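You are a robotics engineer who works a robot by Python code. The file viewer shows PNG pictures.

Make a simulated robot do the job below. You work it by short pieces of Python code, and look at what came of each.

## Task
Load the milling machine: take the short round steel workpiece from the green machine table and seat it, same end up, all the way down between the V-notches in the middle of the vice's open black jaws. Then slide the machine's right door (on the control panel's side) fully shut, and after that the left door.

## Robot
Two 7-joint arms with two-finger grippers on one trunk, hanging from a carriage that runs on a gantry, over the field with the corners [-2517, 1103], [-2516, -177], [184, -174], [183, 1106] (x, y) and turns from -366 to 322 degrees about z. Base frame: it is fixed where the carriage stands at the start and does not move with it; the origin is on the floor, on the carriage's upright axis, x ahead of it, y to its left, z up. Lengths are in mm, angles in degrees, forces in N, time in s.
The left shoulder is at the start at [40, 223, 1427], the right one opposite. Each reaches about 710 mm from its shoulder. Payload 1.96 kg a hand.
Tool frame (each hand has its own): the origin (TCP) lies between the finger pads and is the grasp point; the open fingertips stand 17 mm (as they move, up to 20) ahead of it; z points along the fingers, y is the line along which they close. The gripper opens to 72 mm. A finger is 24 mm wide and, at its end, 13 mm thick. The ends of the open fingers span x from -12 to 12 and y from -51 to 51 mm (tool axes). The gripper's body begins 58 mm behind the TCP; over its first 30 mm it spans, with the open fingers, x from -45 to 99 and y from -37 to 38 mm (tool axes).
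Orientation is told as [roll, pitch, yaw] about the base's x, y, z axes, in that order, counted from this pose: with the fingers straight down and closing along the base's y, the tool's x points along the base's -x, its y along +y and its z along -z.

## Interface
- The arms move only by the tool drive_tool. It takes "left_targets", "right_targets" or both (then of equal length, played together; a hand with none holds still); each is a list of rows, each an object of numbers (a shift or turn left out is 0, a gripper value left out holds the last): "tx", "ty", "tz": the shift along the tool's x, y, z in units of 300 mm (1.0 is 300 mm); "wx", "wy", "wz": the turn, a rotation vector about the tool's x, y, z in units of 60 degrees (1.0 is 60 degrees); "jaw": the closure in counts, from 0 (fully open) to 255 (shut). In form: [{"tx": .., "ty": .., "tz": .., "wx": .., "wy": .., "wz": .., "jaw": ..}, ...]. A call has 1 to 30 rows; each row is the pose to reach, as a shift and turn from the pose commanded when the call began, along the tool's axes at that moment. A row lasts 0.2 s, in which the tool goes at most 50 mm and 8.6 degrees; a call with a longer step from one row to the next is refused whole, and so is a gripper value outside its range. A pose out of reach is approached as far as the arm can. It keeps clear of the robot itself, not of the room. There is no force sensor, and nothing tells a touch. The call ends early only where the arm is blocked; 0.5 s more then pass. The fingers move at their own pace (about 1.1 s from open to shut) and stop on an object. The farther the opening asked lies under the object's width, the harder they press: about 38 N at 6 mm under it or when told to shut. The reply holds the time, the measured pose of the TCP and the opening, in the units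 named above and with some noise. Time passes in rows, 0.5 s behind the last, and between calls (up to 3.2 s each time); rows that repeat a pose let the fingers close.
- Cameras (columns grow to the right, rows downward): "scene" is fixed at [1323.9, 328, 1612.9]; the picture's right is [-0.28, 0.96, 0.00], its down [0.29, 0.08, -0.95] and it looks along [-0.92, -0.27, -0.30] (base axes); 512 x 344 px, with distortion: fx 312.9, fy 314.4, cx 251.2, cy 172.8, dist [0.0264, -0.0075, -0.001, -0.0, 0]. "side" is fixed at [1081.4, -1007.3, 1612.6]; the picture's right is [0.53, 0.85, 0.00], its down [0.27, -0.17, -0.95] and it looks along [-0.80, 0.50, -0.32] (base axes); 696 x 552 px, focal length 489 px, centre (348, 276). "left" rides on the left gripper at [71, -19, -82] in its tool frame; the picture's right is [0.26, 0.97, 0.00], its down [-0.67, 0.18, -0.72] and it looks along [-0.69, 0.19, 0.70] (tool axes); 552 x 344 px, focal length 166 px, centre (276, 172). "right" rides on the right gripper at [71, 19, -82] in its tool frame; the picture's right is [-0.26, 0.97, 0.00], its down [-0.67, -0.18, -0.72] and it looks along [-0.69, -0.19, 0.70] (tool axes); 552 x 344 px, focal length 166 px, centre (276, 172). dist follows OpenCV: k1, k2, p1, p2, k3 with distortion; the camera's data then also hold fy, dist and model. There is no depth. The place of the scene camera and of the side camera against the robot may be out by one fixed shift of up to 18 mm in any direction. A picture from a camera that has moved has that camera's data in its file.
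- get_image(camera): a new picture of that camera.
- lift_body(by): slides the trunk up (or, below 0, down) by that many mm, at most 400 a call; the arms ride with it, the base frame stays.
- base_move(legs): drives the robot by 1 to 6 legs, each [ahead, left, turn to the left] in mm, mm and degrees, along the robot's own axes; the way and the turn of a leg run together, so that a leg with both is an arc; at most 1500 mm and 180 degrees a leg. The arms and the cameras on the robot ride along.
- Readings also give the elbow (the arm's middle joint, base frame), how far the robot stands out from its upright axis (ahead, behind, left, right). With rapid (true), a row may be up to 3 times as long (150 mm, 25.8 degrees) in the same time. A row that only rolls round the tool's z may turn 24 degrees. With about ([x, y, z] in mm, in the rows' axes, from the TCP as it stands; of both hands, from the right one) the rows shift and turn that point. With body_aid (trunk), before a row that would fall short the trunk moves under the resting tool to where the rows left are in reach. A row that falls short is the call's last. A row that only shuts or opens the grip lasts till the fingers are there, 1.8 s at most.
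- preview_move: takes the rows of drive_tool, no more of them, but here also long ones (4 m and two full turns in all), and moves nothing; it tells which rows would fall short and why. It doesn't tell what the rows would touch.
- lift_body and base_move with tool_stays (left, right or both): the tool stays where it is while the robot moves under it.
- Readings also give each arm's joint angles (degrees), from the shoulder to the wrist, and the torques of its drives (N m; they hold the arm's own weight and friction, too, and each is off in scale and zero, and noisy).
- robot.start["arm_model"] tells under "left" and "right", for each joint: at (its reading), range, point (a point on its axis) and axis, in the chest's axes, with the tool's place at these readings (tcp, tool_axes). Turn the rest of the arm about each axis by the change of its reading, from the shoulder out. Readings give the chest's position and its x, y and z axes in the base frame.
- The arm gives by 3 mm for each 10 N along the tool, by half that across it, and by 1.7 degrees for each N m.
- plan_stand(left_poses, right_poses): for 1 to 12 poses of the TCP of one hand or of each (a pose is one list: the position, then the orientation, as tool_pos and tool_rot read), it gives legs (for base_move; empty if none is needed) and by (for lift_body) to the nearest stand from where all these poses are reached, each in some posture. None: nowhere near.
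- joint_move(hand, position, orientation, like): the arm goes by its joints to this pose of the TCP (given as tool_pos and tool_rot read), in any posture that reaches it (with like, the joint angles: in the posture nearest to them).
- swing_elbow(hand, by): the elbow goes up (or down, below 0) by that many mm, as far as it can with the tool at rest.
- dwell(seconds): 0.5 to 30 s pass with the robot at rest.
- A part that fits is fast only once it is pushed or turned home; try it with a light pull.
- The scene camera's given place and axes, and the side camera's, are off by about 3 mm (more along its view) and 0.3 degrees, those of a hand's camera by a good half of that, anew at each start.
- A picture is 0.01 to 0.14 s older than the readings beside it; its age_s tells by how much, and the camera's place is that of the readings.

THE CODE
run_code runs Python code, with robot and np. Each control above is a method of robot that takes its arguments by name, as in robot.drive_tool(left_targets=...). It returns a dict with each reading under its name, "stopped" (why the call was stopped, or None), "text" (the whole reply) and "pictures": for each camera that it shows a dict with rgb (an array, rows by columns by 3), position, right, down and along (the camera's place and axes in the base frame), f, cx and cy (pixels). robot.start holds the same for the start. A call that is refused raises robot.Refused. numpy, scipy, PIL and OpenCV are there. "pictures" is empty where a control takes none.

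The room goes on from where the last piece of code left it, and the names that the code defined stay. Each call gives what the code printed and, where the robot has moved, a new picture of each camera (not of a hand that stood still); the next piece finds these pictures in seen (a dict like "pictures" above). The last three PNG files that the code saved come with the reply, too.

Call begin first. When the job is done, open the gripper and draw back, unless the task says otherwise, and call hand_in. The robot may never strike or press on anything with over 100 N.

Request:
begin()

```text
The code runs in /workdir/runs/start0.
t: 0.0
left_tool_pos: [367.8, -3.9, 1413.7]
left_tool_rot: [0.0, 0.0, 0.0]
left_width: 71.9
left_joint angles: [155.0, -9.9, 44.4, 83.3, 31.3, -69.2, 14.7]
left_joint torques: [8.13, 6.61, 1.35, -4.44, -0.06, -0.06, -0.04]
left_elbow: [160.5, 159.2, 1649.9]
right_tool_pos: [380.5, -338.6, 1470.6]
right_tool_rot: [-0.1, 0.0, 0.0]
right_width: 72.0
right_joint angles: [161.6, 13.8, 5.7, 78.8, 67.2, -73.9, -65.2]
right_joint torques: [10.84, -3.14, 0.95, -3.51, 0.0, -0.01, -0.03]
right_elbow: [145.5, -282.3, 1658.7]
trunk travel left (down, up): [-750.0, 90.0]
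robot x, y, heading: [2.5, 1.4, 0.1]
stands out: [426.0, 94.0, 282.0, 391.0]
chest position: [0.4, 0.3, 1427.2]
chest axes: [[1.0, 0.0, 0.0], [0.0, 1.0, 0.0], [0.0, 0.0, 1.0]]
at 0 s; pictures: scene, right, left, side
```

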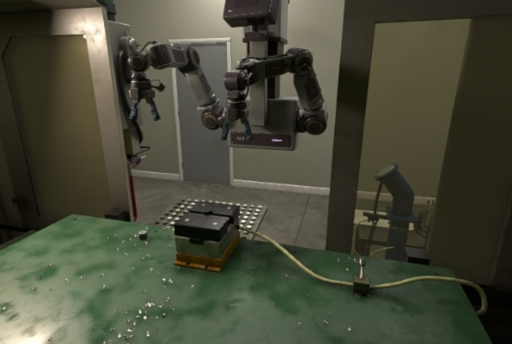

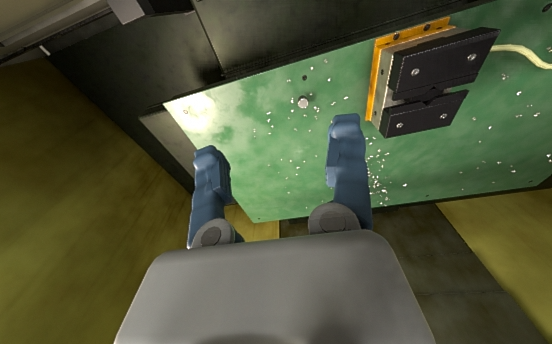

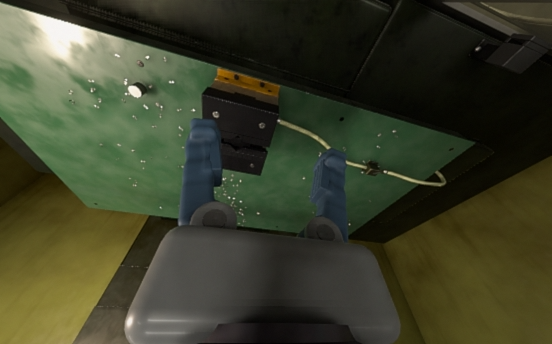

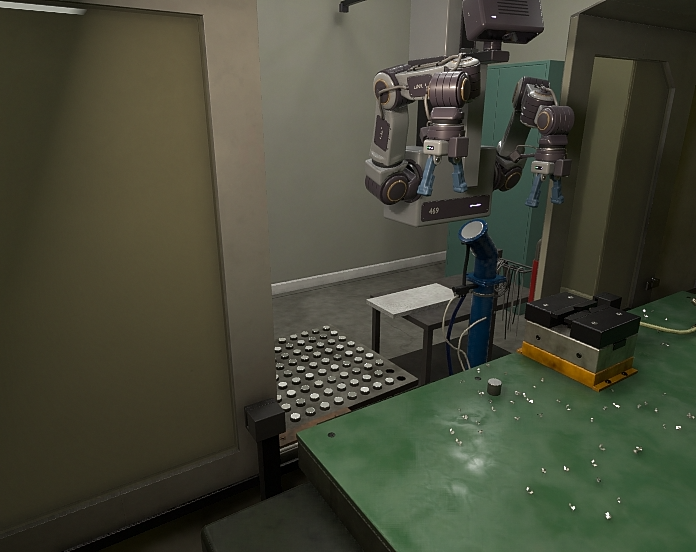

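```python
import numpy as np, cv2, os, json
from PIL import Image
S=robot.start
print(S.keys())
for k,v in S.items():
    if k not in('pictures','text'): print(k,v)
for k,p in S['pictures'].items():
    print(k,{a:(b if a!='rgb' else b.shape) for a,b in p.items()})
def save(p,name,s=2,box=None):
    im=Image.fromarray(p['rgb'] if isinstance(p,dict) else p)
    if box: im=im.crop(box)
    im=im.resize((int(im.width*s),int(im.height*s)),Image.LANCZOS); im.save(name)
save(S['pictures']['scene'],'a.png',3)
save(S['pictures']['side'],'b.png',2)
save(S['pictures']['right'],'c.png',3)
print(os.listdir('.'))
```

```text
dict_keys(['stopped', 'text', 't', 'left_tool_pos', 'left_tool_rot', 'left_width', 'left_joint angles', 'left_joint torques', 'left_elbow', 'right_tool_pos', 'right_tool_rot', 'right_width', 'right_joint angles', 'right_joint torques', 'right_elbow', 'trunk travel left (down, up)', 'robot x, y, heading', 'stands out', 'chest position', 'chest axes', 'pictures', 'arm_model'])
stopped None
t 0.0
left_tool_pos [367.8, -3.9, 1413.7]
left_tool_rot [0.0, 0.0, 0.0]
left_width 71.9
left_joint angles [155.0, -9.9, 44.4, 83.3, 31.3, -69.2, 14.7]
left_joint torques [8.13, 6.61, 1.35, -4.44, -0.06, -0.06, -0.04]
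left_elbow [160.5, 159.2, 1649.9]
right_tool_pos [380.5, -338.6, 1470.6]
right_tool_rot [-0.1, 0.0, 0.0]
right_width 72.0
right_joint angles [161.6, 13.8, 5.7, 78.8, 67.2, -73.9, -65.2]
right_joint torques [10.84, -3.14, 0.95, -3.51, 0.0, -0.01, -0.03]
right_elbow [145.5, -282.3, 1658.7]
trunk travel left (down, up) [-750.0, 90.0]
robot x, y, heading [2.5, 1.4, 0.1]
stands out [426.0, 94.0, 282.0, 391.0]
chest position [0.4, 0.3, 1427.2]
chest axes [[1.0, 0.0, 0.0], [0.0, 1.0, 0.0], [0.0, 0.0, 1.0]]
arm_model {'left': {'at': [155.02, -9.9, 44.41, 83.29, 31.27, -69.18, 14.69], 'range': [[-66.0, 170.0], [-23.0, 147.0], [-147.0, 147.0], [2.0, 144.0], [-84.0, 84.0], [-115.0, 115.0], [-172.0, 172.0]], 'point': [[40.0, 157.9, 0.0], [40.0, 222.7, 0.0], [72.5, 209.2, 69.8], [165.0, 158.7, 221.3], [305.3, 12.5, 185.3], [368.1, -4.0, 160.7], [368.1, -4.0, 105.7]], 'axis': [[0.0, -1.0, 0.0], [-0.9064, 0.0, 0.4223], [-0.416, 0.172, -0.8929], [0.6862, 0.7037, -0.1842], [0.3435, -0.0903, 0.9348], [-0.2537, -0.9673, -0.0002], [-0.0003, -0.0001, 1.0]], 'slides': [False, False, False, False, False, False, False], 'tcp': [368.2, -4.0, -12.3], 'tool_axes': [[-1.0, 0.0001, -0.0003], [0.0001, 1.0, 0.0001], [0.0003, 0.0001, -1.0]]}, 'right': {'at': [161.56, 13.76, 5.74, 78.82, 67.18, -73.86, -65.16], 'range': [[-66.0, 170.0], [-23.0, 147.0], [-147.0, 147.0], [2.0, 144.0], [-84.0, 84.0], [-115.0, 115.0], [-172.0, 172.0]], 'point': [[40.0, -157.9, 0.0], [40.0, -222.7, 0.0], [64.0, -241.3, 72.1], [146.5, -282.0, 232.0], [352.3, -278.9, 236.7], [380.3, -339.4, 217.4], [380.3, -339.4, 162.4]], 'axis': [[0.0, -1.0, 0.0], [0.9486, 0.0, -0.3164], [0.3073, -0.2379, 0.9214], [-0.02, 0.9664, 0.2562], [-0.1169, 0.2523, -0.9606], [-0.9074, -0.4202, 0.0001], [-0.0001, 0.0, -1.0]], 'slides': [False, False,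 False, False, False, False, False], 'tcp': [380.3, -339.4, 44.4], 'tool_axes': [[-1.0, 0.0, 0.0001], [0.0, 1.0, 0.0], [-0.0001, 0.0, -1.0]]}}
scene {'position': array([1323.9,  328. , 1612.9]), 'right': array([-0.2793,  0.9602,  0.    ]), 'down': array([ 0.2882,  0.0838, -0.9539]), 'along': array([-0.9159, -0.2664, -0.3002]), 'f': 312.9, 'cx': 251.2, 'cy': 172.8, 'fy': 314.4, 'dist': array([ 0.0264, -0.0075, -0.001 , -0.    ,  0.    ]), 'model': 'radial', 'age_s': 0.099, 'rgb': (344, 512, 3)}
right {'position': array([ 311.2, -319.2, 1554.4]), 'right': array([ 2.623e-01,  9.650e-01, -2.000e-04]), 'down': array([ 0.6754, -0.1834,  0.7143]), 'along': array([ 0.6893, -0.1875, -0.6998]), 'f': 166.2, 'cx': 276.0, 'cy': 172.0, 'age_s': 0.025, 'rgb': (344, 552, 3)}
left {'position': array([ 295.8,  -23.6, 1495.3]), 'right': array([-2.613e-01,  9.653e-01,  1.000e-04]), 'down': array([0.6752, 0.1827, 0.7146]), 'along': array([ 0.6898,  0.1868, -0.6995]), 'f': 166.2, 'cx': 276.0, 'cy': 172.0, 'age_s': 0.044, 'rgb': (344, 552, 3)}
side {'position': array([ 1081.4, -1007.3,  1612.6]), 'right': array([0.5312, 0.8472, 0.    ]), 'down': array([ 0.2698, -0.1692, -0.9479]), 'along': array([-0.8031,  0.5036, -0.3184]), 'f': 489.2, 'cx': 348.0, 'cy': 276.0, 'age_s': 0.058, 'rgb': (552, 696, 3)}
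['now.json', '.link', '.new', 'a.png', '.mark', 'c.png', '.shown', 'printed.txt', 'pics', 'b.png']
at 0 s; pictures: a.png, b.png, c.png
```

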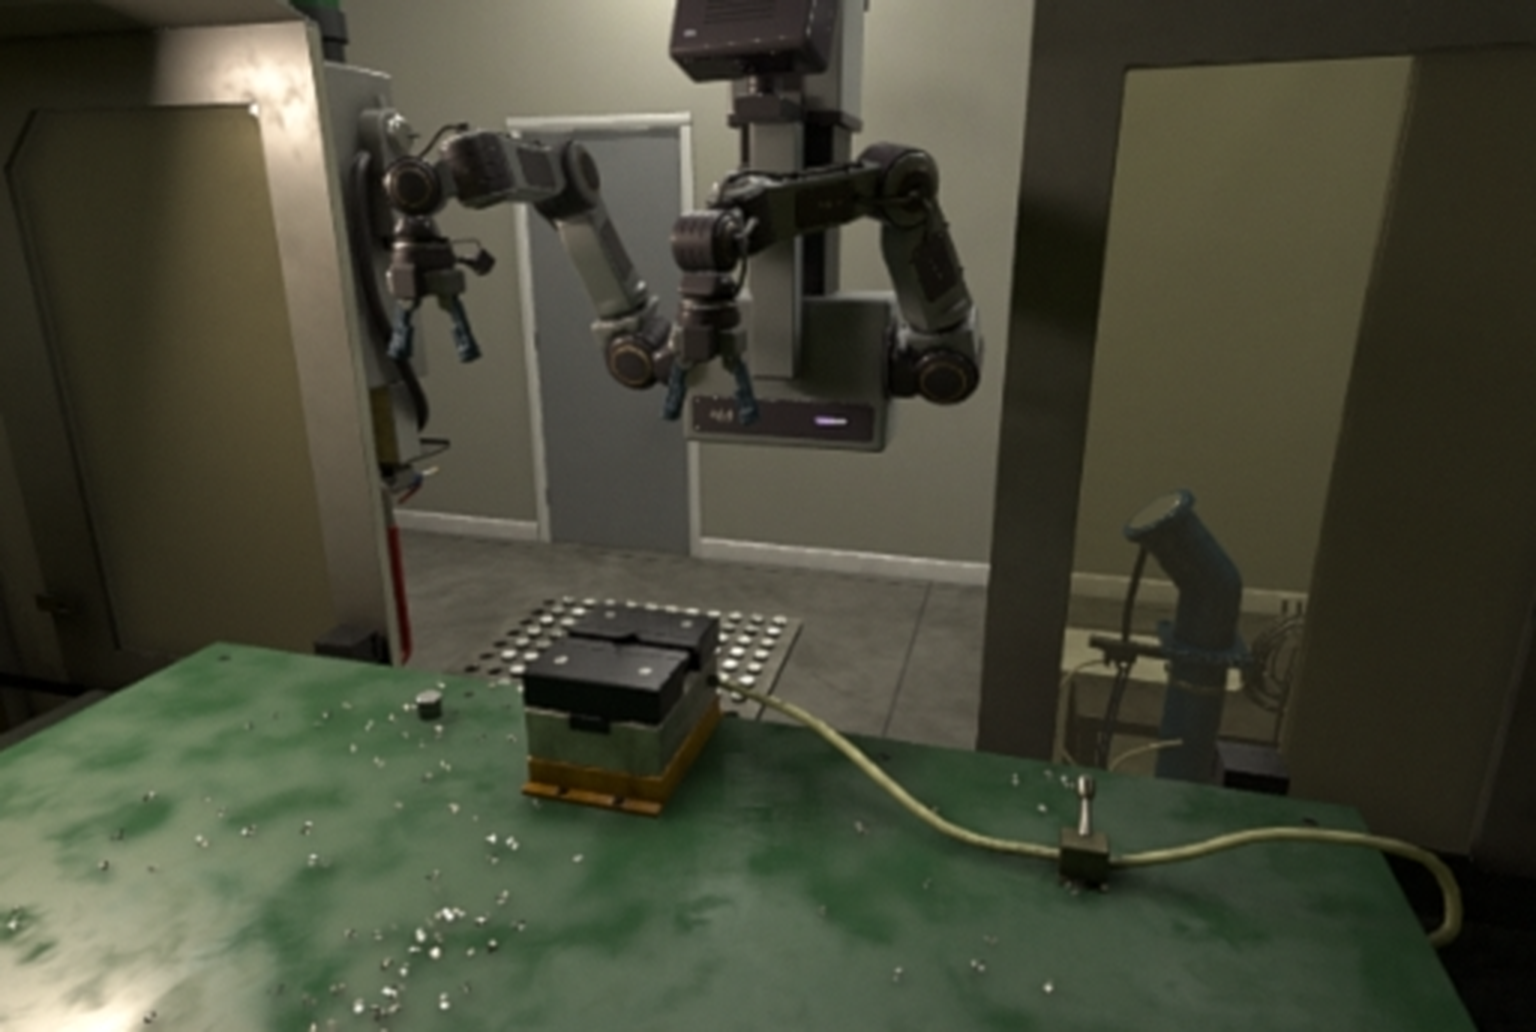

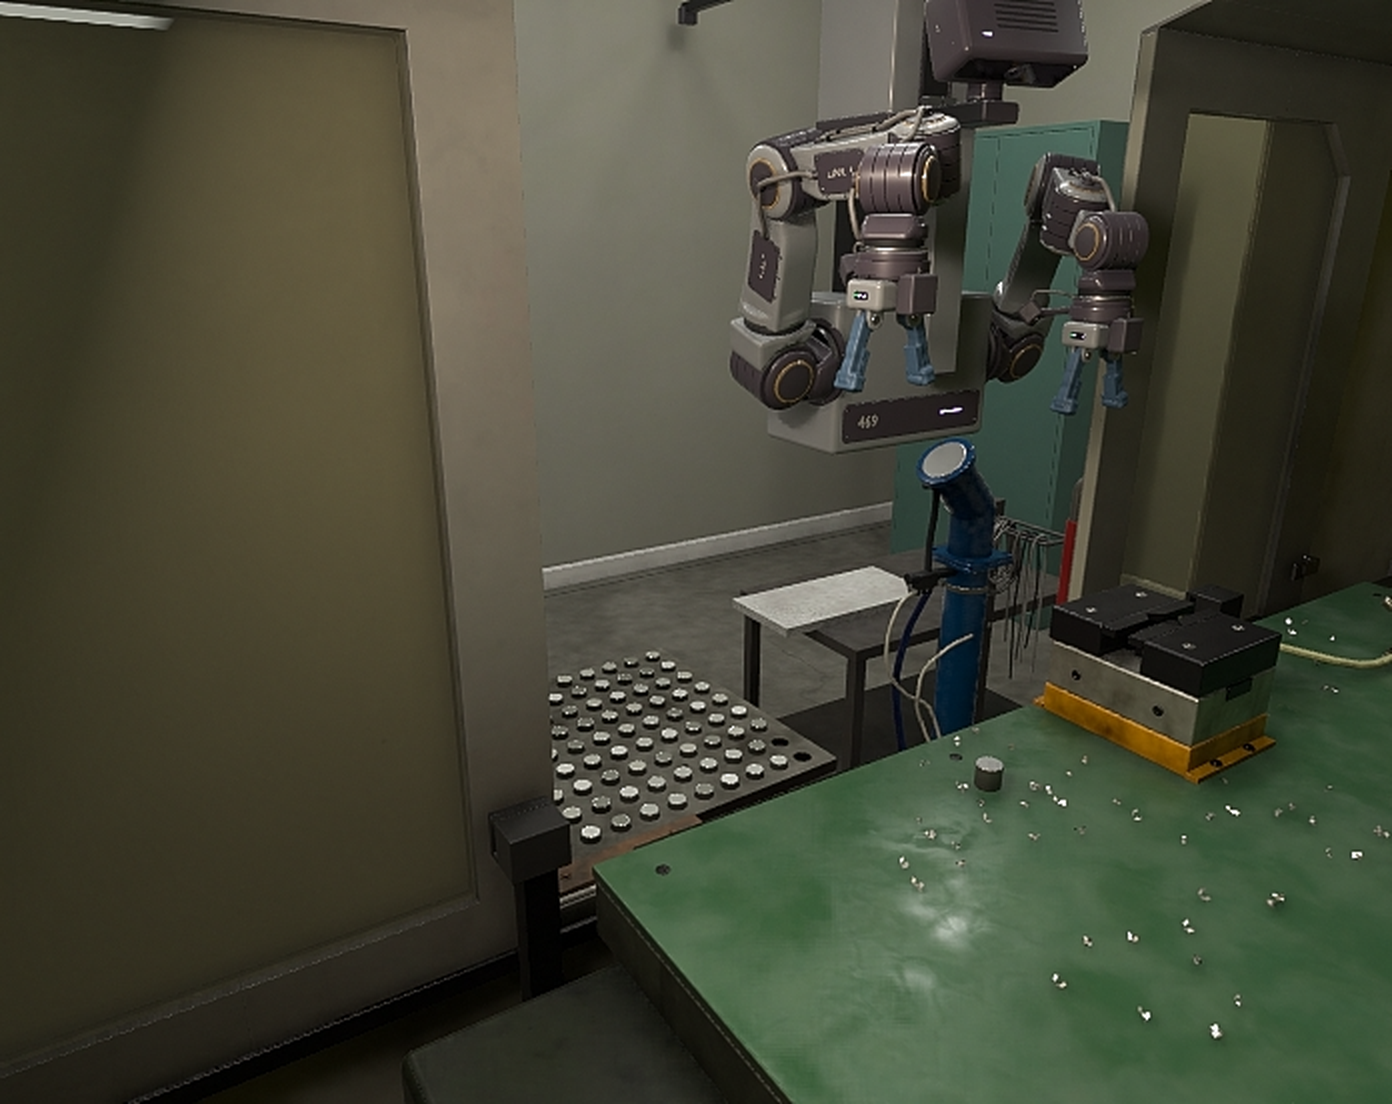

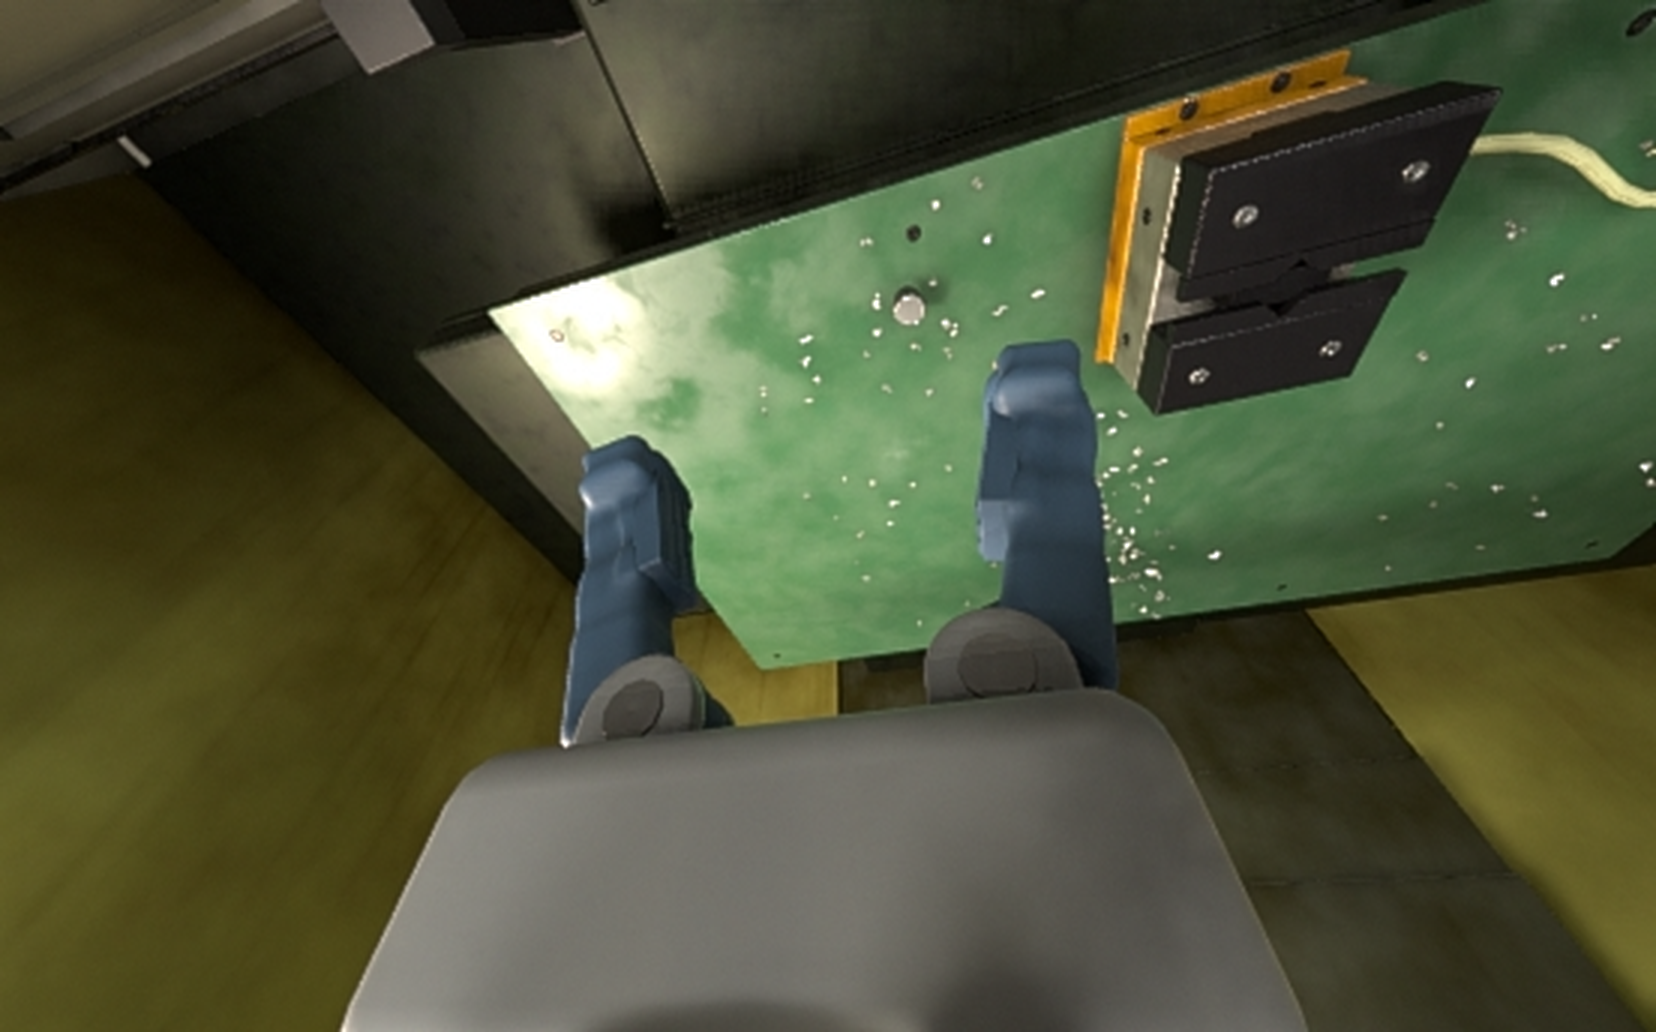

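```python
from scipy.spatial.transform import Rotation as Rot
def ray(p,u,v):
    f=p['f']; fy=p.get('fy',f)
    if 'dist' in p and p['dist'] is not None:
        K=np.array([[f,0,p['cx']],[0,fy,p['cy']],[0,0,1.]])
        x,y=cv2.undistortPoints(np.array([[[u,v]]],float),K,np.array(p['dist'],float))[0,0]
    else: x,y=(u-p['cx'])/f,(v-p['cy'])/fy
    d=x*np.array(p['right'])+y*np.array(p['down'])+np.array(p['along'])
    return np.array(p['position'],float),d/np.linalg.norm(d)
def proj(p,X):
    X=np.atleast_2d(X)-np.array(p['position'])
    z=X@np.array(p['along']); x=X@np.array(p['right'])/z; y=X@np.array(p['down'])/z
    if 'dist' in p and p['dist'] is not None:
        k1,k2,p1,p2,k3=p['dist']; r2=x*x+y*y; c=1+k1*r2+k2*r2*r2+k3*r2**3
        x,y=x*c+2*p1*x*y+p2*(r2+2*x*x), y*c+p1*(r2+2*y*y)+2*p2*x*y
    return np.stack([p['cx']+p['f']*x,p['cy']+p.get('fy',p['f'])*y],-1).squeeze()
def tri(obs,verbose=True):
    A=np.zeros((3,3));b=np.zeros(3);R=[]
    for p,u,v in obs:
        o,d=ray(p,u,v);M=np.eye(3)-np.outer(d,d);A+=M;b+=M@o;R.append((o,d,M))
    X=np.linalg.solve(A,b)
    if verbose: print(X.round(1),'res',[round(float(np.linalg.norm(M@(X-o))),1) for o,d,M in R])
    return X
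def onplane(p,u,v,val,ax=2):
    o,d=ray(p,u,v);return o+d*(val-o[ax])/d[ax]
def crop(p,name,box,s,gamma=1.0,grid=20,marks=None):
    a=p['rgb'].astype(float)/255
    a=(a**gamma*255).astype(np.uint8)
    x0,y0,x1,y1=box
    im=cv2.resize(np.ascontiguousarray(a[y0:y1,x0:x1]),None,fx=s,fy=s,interpolation=cv2.INTER_CUBIC)
    if grid:
        for x in range((x0//grid+1)*grid,x1,grid):
            X=int((x-x0+.5)*s);cv2.line(im,(X,0),(X,10),(255,255,0),1);cv2.putText(im,str(x),(X-14,24),0,.42,(255,255,0),1)
        for y in range((y0//grid+1)*grid,y1,grid):
            Y=int((y-y0+.5)*s);cv2.line(im,(0,Y),(10,Y),(255,255,0),1);cv2.putText(im,str(y),(12,Y+4),0,.42,(255,255,0),1)
    if marks is not None:
        for u,v in np.atleast_2d(marks):
            if np.isfinite(u) and abs(u)<5000 and abs(v)<5000: cv2.circle(im,(int((u-x0+.5)*s),int((v-y0+.5)*s)),2,(255,0,0),-1)
    Image.fromarray(im).save(name); return im
P0=S['pictures']
sc,sd,L0,R0=P0['scene'],P0['side'],P0['left'],P0['right']
print('workpiece top')
tri([(sc,142.6,231.8),(sd,494,381.5),(R0,302.5,102.5),(L0,135,89.5)])
tri([(R0,302.5,102.5),(L0,135,89.5)])
tri([(sc,142.6,231.8),(sd,494,381.5)])
crop(sd,'a.png',(470,270,660,410),7,0.7)
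crop(L0,'b.png',(110,50,310,190),7,0.7)
crop(R0,'c.png',(280,5,510,150),6,0.7)
```

```text
workpiece top
[ 509.7 -297.4 1101.3] res [4.3, 5.3, 5.2, 3.7]
[ 517.  -299.5 1093.2] res [1.3, 1.3]
[ 502.9 -297.7 1098.2] res [1.0, 1.0]
at 0 s; pictures: a.png, b.png, c.png
```

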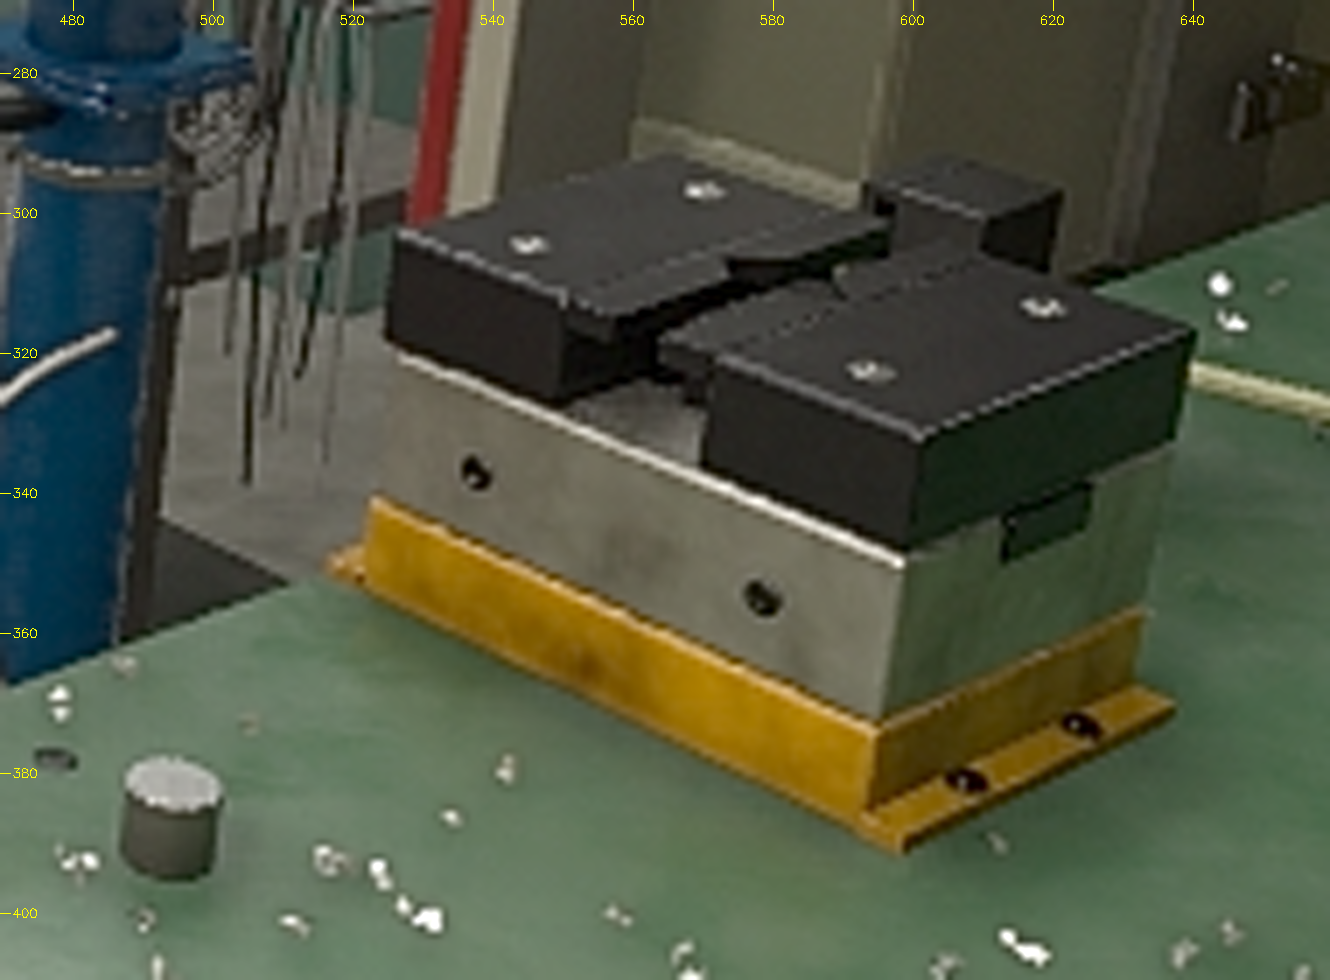

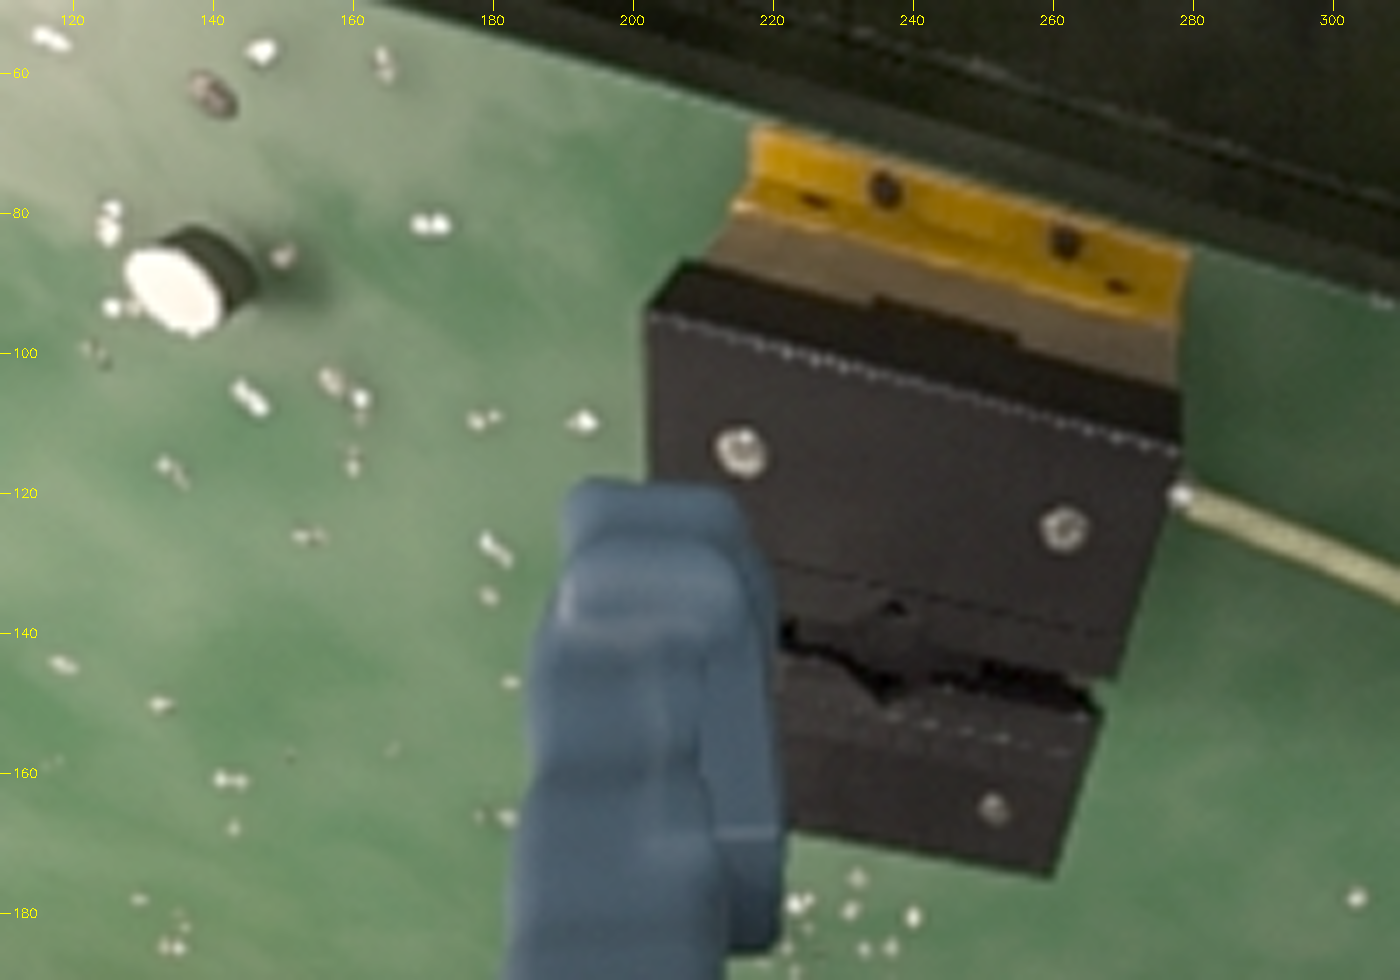

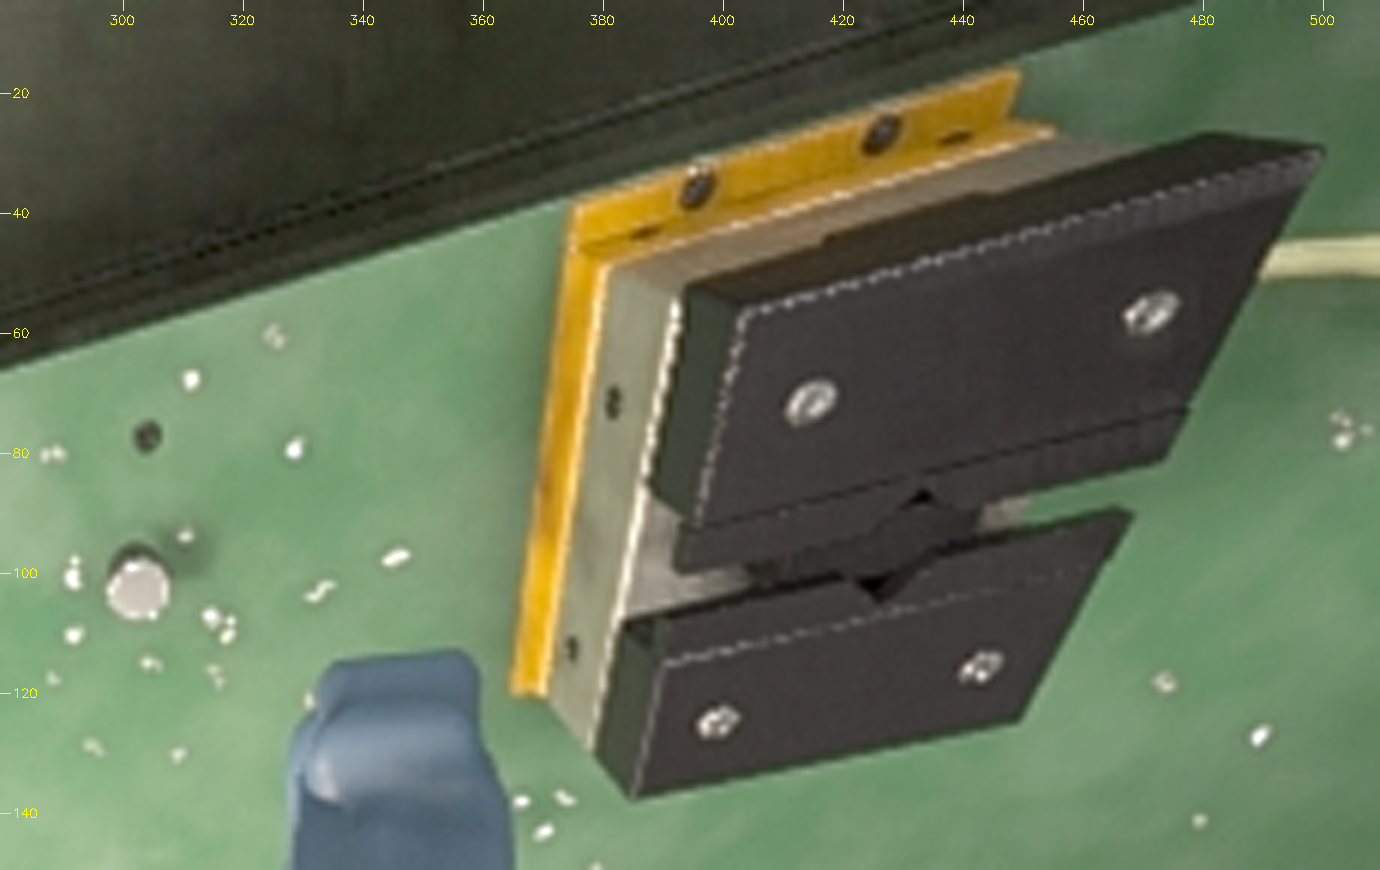

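```python
s3=lambda u,v:((u+.5)/3-.5,(v+.5)/3-.5)
ob={'A':[(sd,545,304.3),(sc,*s3(607,615)),(L0,215.5,114),(R0,414.7,71.5)],
'B':[(sd,570,296.5),(sc,*s3(687,624)),(L0,261.7,125),(R0,471.5,56.5)],
'C':[(sd,593.5,322.5),(sc,*s3(560,660)),None,(R0,399,124.7)],
'D':[(sd,618.5,313.3),(sc,*s3(644,671)),(L0,251.5,165),(R0,443,115.5)]}
for k,o in ob.items():
    print(k); tri(o[:2]); 
    if o[2]: tri(o[2:])
print('notch near');tri([(L0,237.5,135),(R0,433.5,85.5)])
print('notch far');tri([(L0,235.5,150),(R0,426,105.5)])
print('table hole');tri([(L0,140,63),(R0,304,77.3)]); tri([(sd,477.5,378),(sc,*s3(468,693))])
print('table corner');tri([(sd,297,434),(sc,*s3(219,643))]); 
print('block top right door');
crop(sc,'a.png',(60,0,200,240),5,0.6)
crop(sc,'b.png',(300,0,512,300),4,0.5)
crop(sd,'c.png',(480,0,696,320),4,0.55)
```

```text
A
[ 454.   -93.8 1203.8] res [0.5, 0.5]
[ 465.3  -93.7 1203.8] res [0.7, 0.7]
B
[ 4.5240e+02 -1.1000e+00  1.2035e+03] res [0.1, 0.1]
[ 464.1   -6.7 1206.1] res [0.9, 0.9]
C
[ 568.7  -91.5 1202.9] res [0.2, 0.2]
D
[ 569.1   -2.3 1203.5] res [0.3, 0.3]
[ 576.1   -8.6 1205.9] res [2.0, 2.0]
notch near
[ 502.2  -49.9 1202.4] res [1.4, 1.4]
notch far
[ 543.1  -50.2 1202.5] res [1.9, 1.9]
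table hole
[ 462.4 -284.7 1073.5] res [0.2, 0.2]
[ 448.  -284.6 1075.7] res [1.7, 1.7]
table corner
[ 406.3 -692.1 1069.1] res [2.5, 2.5]
block top right door
at 0 s; pictures: a.png, b.png, c.png
```

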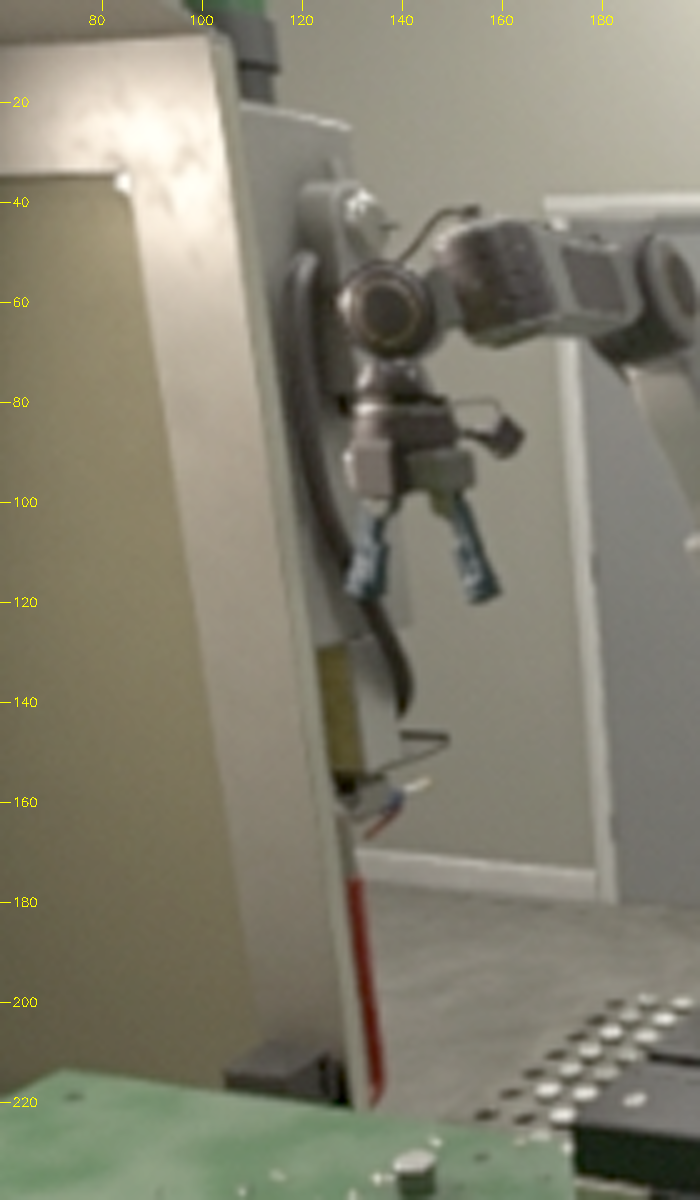

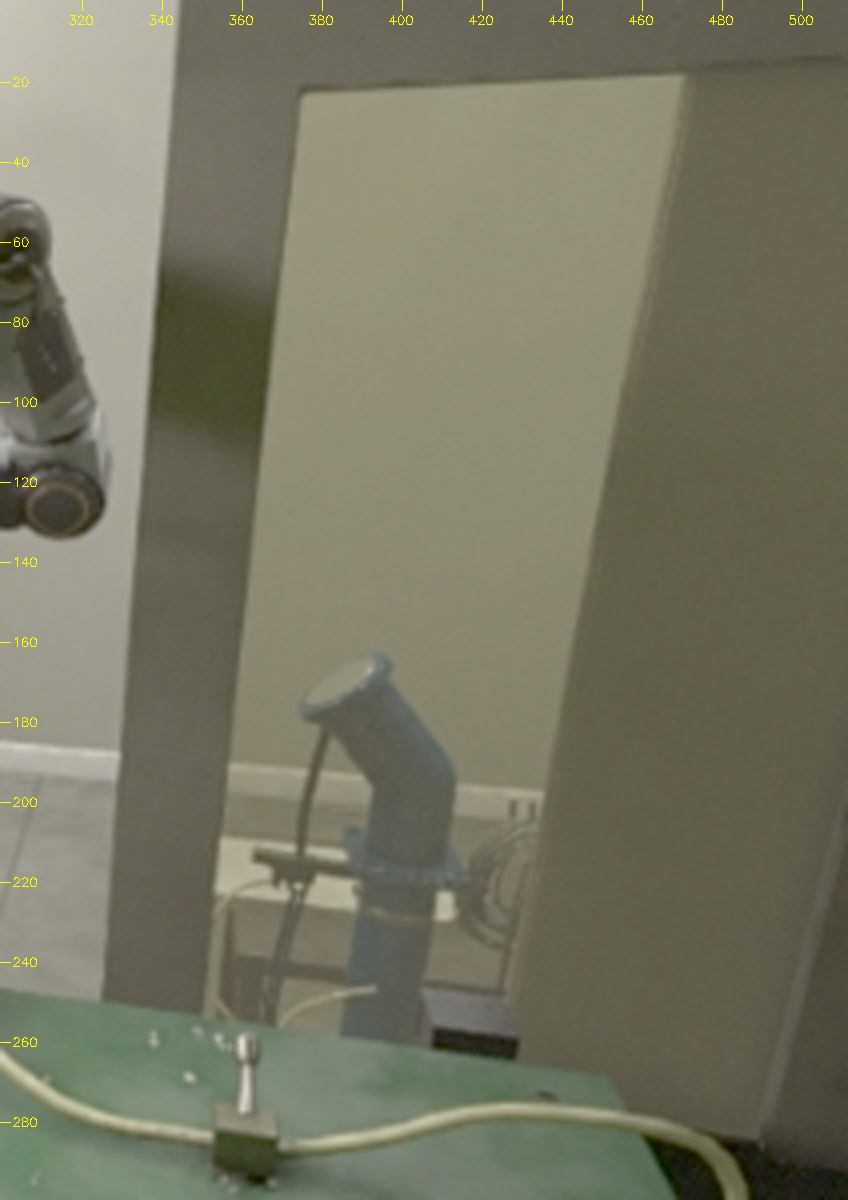

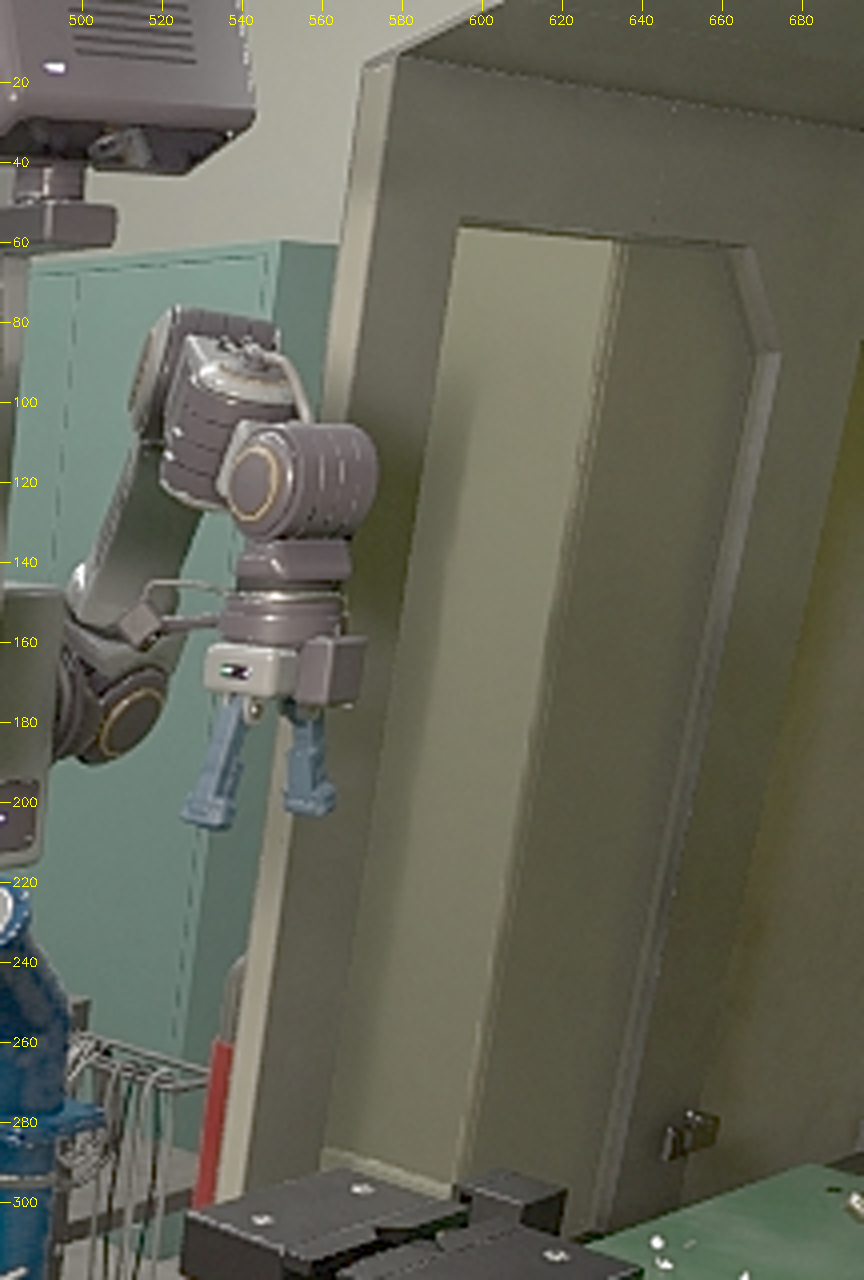

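```python
print('R door window corner');tri([(sc,85,35),(sd,203,15)])
print('L door window corner');tri([(sc,374.5,22.5),(sd,594.5,56)])
def vline(obs):
    # obs: list of (p,u,v) on a vertical line
    A=[];b=[]
    for p,u,v in obs:
        o,d=ray(p,u,v);n=np.array([-d[1],d[0]]);n/=np.linalg.norm(n);A.append(n);b.append(n@o[:2])
    X=np.linalg.lstsq(np.array(A),np.array(b),rcond=None)[0];print(X.round(1),(np.array(A)@X-b).round(1));return X
print('R door inner edge');vline([(sc,102,10),(sc,129,210),(sd,257,5),(sd,275,390)])
print('L door inner edge');vline([(sc,344,5),(sc,325.5,245),(sd,579,16),(sd,541,295)])
print('L door outer edge'); 
for x in (200,220,240,260): print(onplane(sd,570.5,17,x,0).round(0),onplane(sd,534,295,x,0).round(0), onplane(sd,537,260,x,0).round(0))
print('R handle'); 
for x in (180,200,220,240,260): print(onplane(sc,130.5,176,x,0).round(0),onplane(sc,135,218,x,0).round(0))
for h in ('left','right'):
    c=np.array(S[h+'_tool_pos'])
    for p,n in((sc,'sc'),(sd,'sd')):
        print(h,n,proj(p,[c+[0,-42.5,-17],c+[0,42.5,-17]]).round(1).tolist())
def tips(c): 
    return [np.array(c)+[a,b,-17] for a in(-12,12) for b in (-49,-36,36,49)]
T=tips(S['left_tool_pos'])+tips(S['right_tool_pos'])
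crop(sd,'a.png',(400,140,580,220),7,0.7,marks=proj(sd,T))
crop(sc,'b.png',(115,85,265,155),8,0.7,marks=proj(sc,T))
```

```text
R door window corner
[ 161.6 -721.9 1764. ] res [4.5, 4.5]
L door window corner
[ 165.5  396.5 1763.3] res [0.3, 0.3]
R door inner edge
[ 157.7 -623.8] [-1.2  1.2  2.6 -2.6]
L door inner edge
[164.5 301.1] [-1.9  2.   0.7 -0.7]
L door outer edge
[ 200.  217. 1842.] [ 200.  215. 1083.] [ 200.  208. 1195.]
[ 220.  189. 1837.] [ 220.  187. 1095.] [ 220.  180. 1205.]
[ 240.  162. 1832.] [ 240.  160. 1107.] [ 240.  153. 1214.]
[ 260.  134. 1827.] [ 260.  132. 1119.] [ 260.  125. 1223.]
R handle
[ 180. -573. 1173.] [ 180. -576.  965.]
[ 200. -557. 1180.] [ 200. -560.  976.]
[ 220. -542. 1188.] [ 220. -545.  987.]
[ 240. -526. 1196.] [ 240. -529.  999.]
[ 260. -510. 1203.] [ 260. -513. 1010.]
left sc [[223.4, 142.3], [247.9, 143.9]]
left sd [[537.0, 210.6], [560.3, 207.0]]
right sc [[132.0, 121.3], [153.4, 122.4]]
right sd [[431.3, 200.0], [463.9, 196.1]]
at 0 s; pictures: a.png, b.png
```

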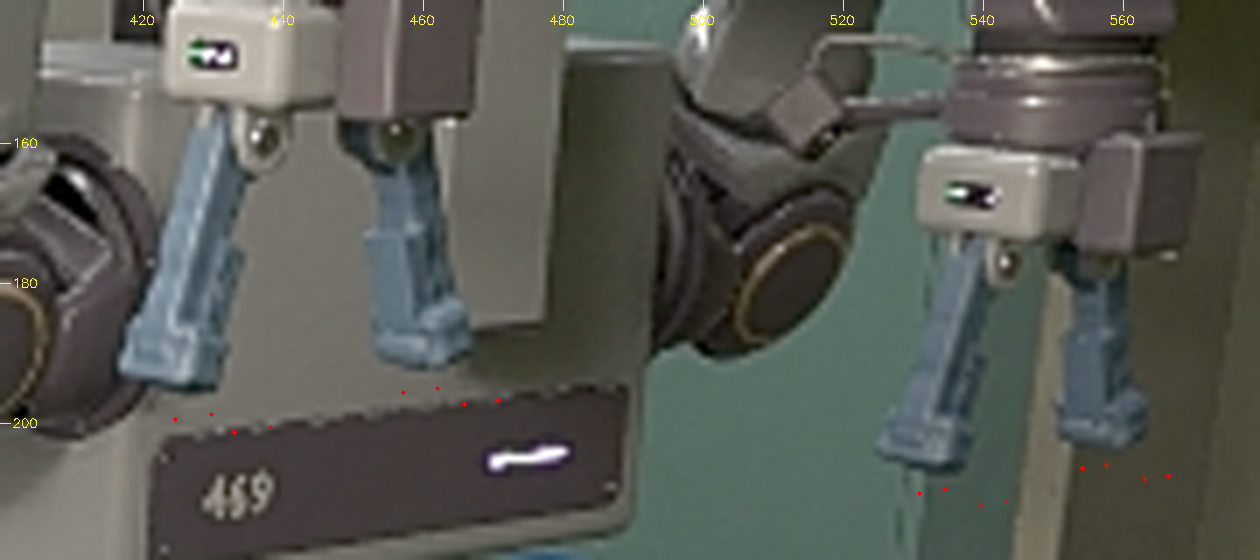

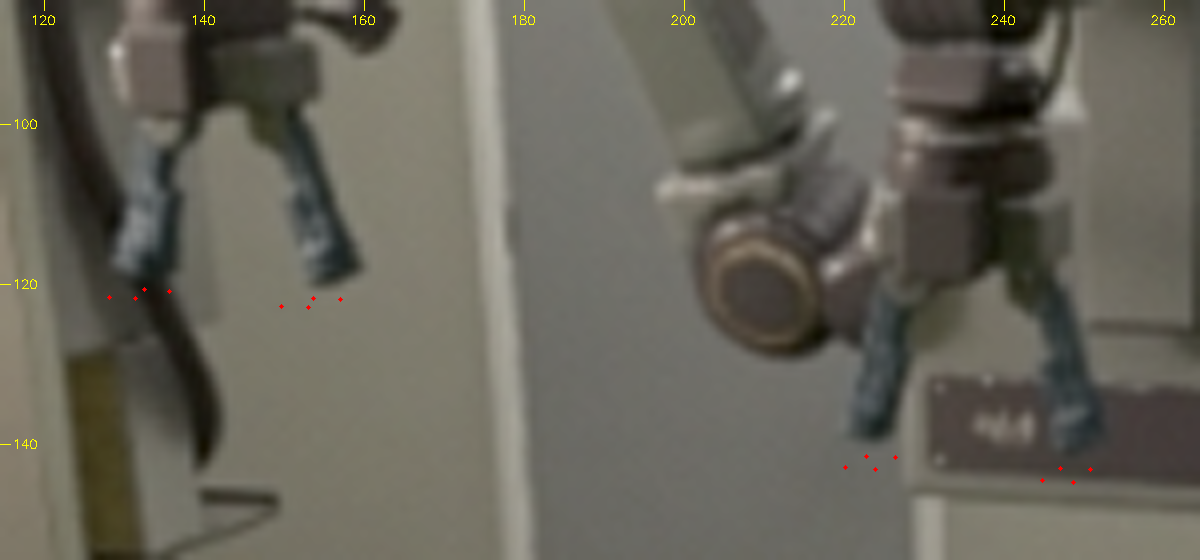

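```python
RZ0=np.diag([-1.,1,-1])
def Rm(rpy): return Rot.from_euler('xyz',rpy,degrees=True).as_matrix()@RZ0
def rpy(R): return Rot.from_matrix(R@RZ0.T).as_euler('xyz',degrees=True)
st=dict(S)
def upd(r,show=True):
    for k,v in r.items():
        if k not in('pictures','text'): st[k]=v
    if show: brief(r)
    return r
def brief(r):
    print('t',r.get('t'),'stopped',r.get('stopped'),'| base',r.get('robot x, y, heading'),'chest z',r.get('chest position',[0,0,0])[2])
    for h in('left','right'):
        if h+'_tool_pos' in r: print(' ',h,r[h+'_tool_pos'],r[h+'_tool_rot'],'w',r[h+'_width'],'elb',r[h+'_elbow'],'q',r[h+'_joint angles'])
def pose(h): return np.array(st[h+'_tool_pos'],float),Rm(st[h+'_tool_rot'])
def mkrows(h,pos=None,R=None,step=25,astep=6,jaw=None,n=None,hold=0,d=None):
    p0,R0_=pose(h)
    if d is not None: pos=p0+np.array(d,float)
    if pos is None: pos=p0
    if R is None: R=R0_
    R=np.array(R,float)
    if R.shape==(3,): R=Rm(R)
    t=R0_.T@(np.array(pos,float)-p0); w=Rot.from_matrix(R0_.T@R).as_rotvec(degrees=True)
    if n is None: n=max(1,int(np.ceil(max(np.linalg.norm(t)/step,np.linalg.norm(w)/astep))))
    rows=[]
    for i in list(range(1,n+1))+[n]*hold:
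        a=i/n
        r=dict(zip(('tx','ty','tz','wx','wy','wz'),[float(x) for x in list(t*a/300)+list(w*a/60)]))
        if jaw is not None: r['jaw']=jaw
        rows.append(r)
    return rows
def move(h,pos=None,R=None,show=True,**k):
    rows=mkrows(h,pos,R,**k)
    assert len(rows)<=30,len(rows)
    r=robot.drive_tool(**{h+'_targets':rows}); upd(r,show); return r
def prev(h,pos=None,R=None,**k):
    r=robot.preview_move(**{h+'_targets':mkrows(h,pos,R,**k)}); print(r['text']); return r
def img(c):
    r=robot.get_image(camera=c); upd(r,False); return r['pictures'][c]
prev('right',[517,-299,1100],[0,0,0])
prev('right',[522,-50,1225],[0,0,0])
print(robot.plan_stand(right_poses=[[517,-299,1100,0,0,0],[522,-50,1220,0,0,0],[522,-50,1300,0,0,0],[517,-299,1300,0,0,0]])['text'])
```

```text
every row is in reach
every row is in reach
legs: [[150.0, 75.0, 0.0]]
by: 0.0
at 0 s; pictures: scene, side
```

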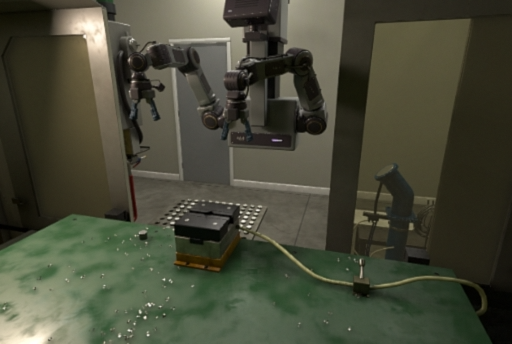

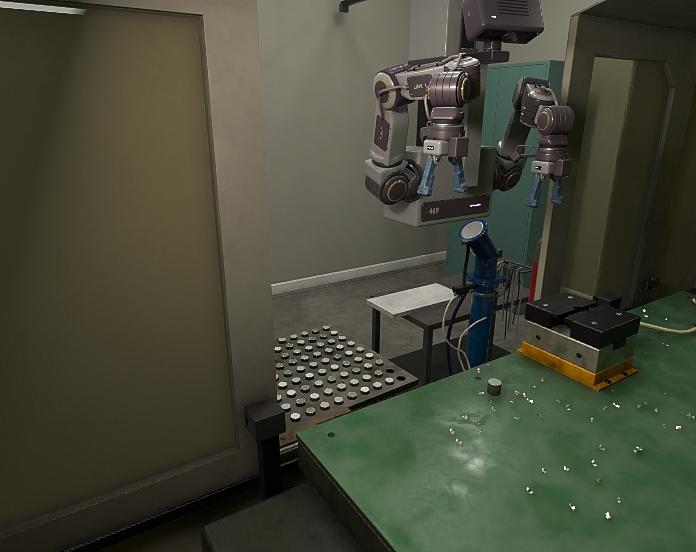

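```python
move('left',[370,130,1400],[0,0,0])
r=upd(robot.base_move(legs=[[60,-30,0]]))
print(r['text'])
```

```text
t 1.8 stopped None | base [2.5, 1.4, 0.1] chest z 1427.2
  left [368.1, 128.8, 1401.1] [-0.1, -0.1, -0.1] w 71.9 elb [141.6, 236.4, 1668.2] q [162.4, 6.3, 30.6, 103.1, 30.0, -61.1, 1.1]
  right [380.5, -338.7, 1470.6] [-0.1, 0.0, 0.0] w 72.0 elb [145.5, -282.3, 1658.7] q [161.6, 13.8, 5.8, 78.8, 67.2, -73.9, -65.2]
t 3.0 stopped None | base [58.8, -30.1, 0.2] chest z 1426.9
  left [427.9, 99.1, 1401.2] [0.0, 0.0, 0.0] w 71.9 elb [202.4, 205.8, 1667.7] q [162.4, 6.1, 30.6, 103.1, 30.1, -61.1, 1.2]
  right [438.8, -369.3, 1472.1] [-0.1, 0.0, 0.0] w 72.0 elb [205.2, -310.4, 1660.4] q [161.6, 13.8, 5.7, 78.8, 67.2, -73.9, -65.2]
t: 3.0
left_tool_pos: [427.9, 99.1, 1401.2]
left_tool_rot: [0.0, 0.0, 0.0]
left_width: 71.9
left_joint angles: [162.4, 6.1, 30.6, 103.1, 30.1, -61.1, 1.2]
left_joint torques: [7.71, 2.67, 1.91, -3.92, -0.1, -0.04, -0.02]
left_elbow: [202.4, 205.8, 1667.7]
right_tool_pos: [438.8, -369.3, 1472.1]
right_tool_rot: [-0.1, 0.0, 0.0]
right_width: 72.0
right_joint angles: [161.6, 13.8, 5.7, 78.8, 67.2, -73.9, -65.2]
right_joint torques: [11.0, -2.83, 1.18, -3.52, -0.03, 0.01, -0.01]
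right_elbow: [205.2, -310.4, 1660.4]
trunk travel left (down, up): [-750.0, 90.0]
robot x, y, heading: [58.8, -30.1, 0.2]
stands out: [426.0, 94.0, 296.0, 391.0]
chest position: [59.6, -29.4, 1426.9]
chest axes: [[1.0, 0.0, -0.0001], [0.0, 1.0, 0.0], [0.0001, 0.0, 1.0]]
at 3 s; pictures: scene, right, left, side
```

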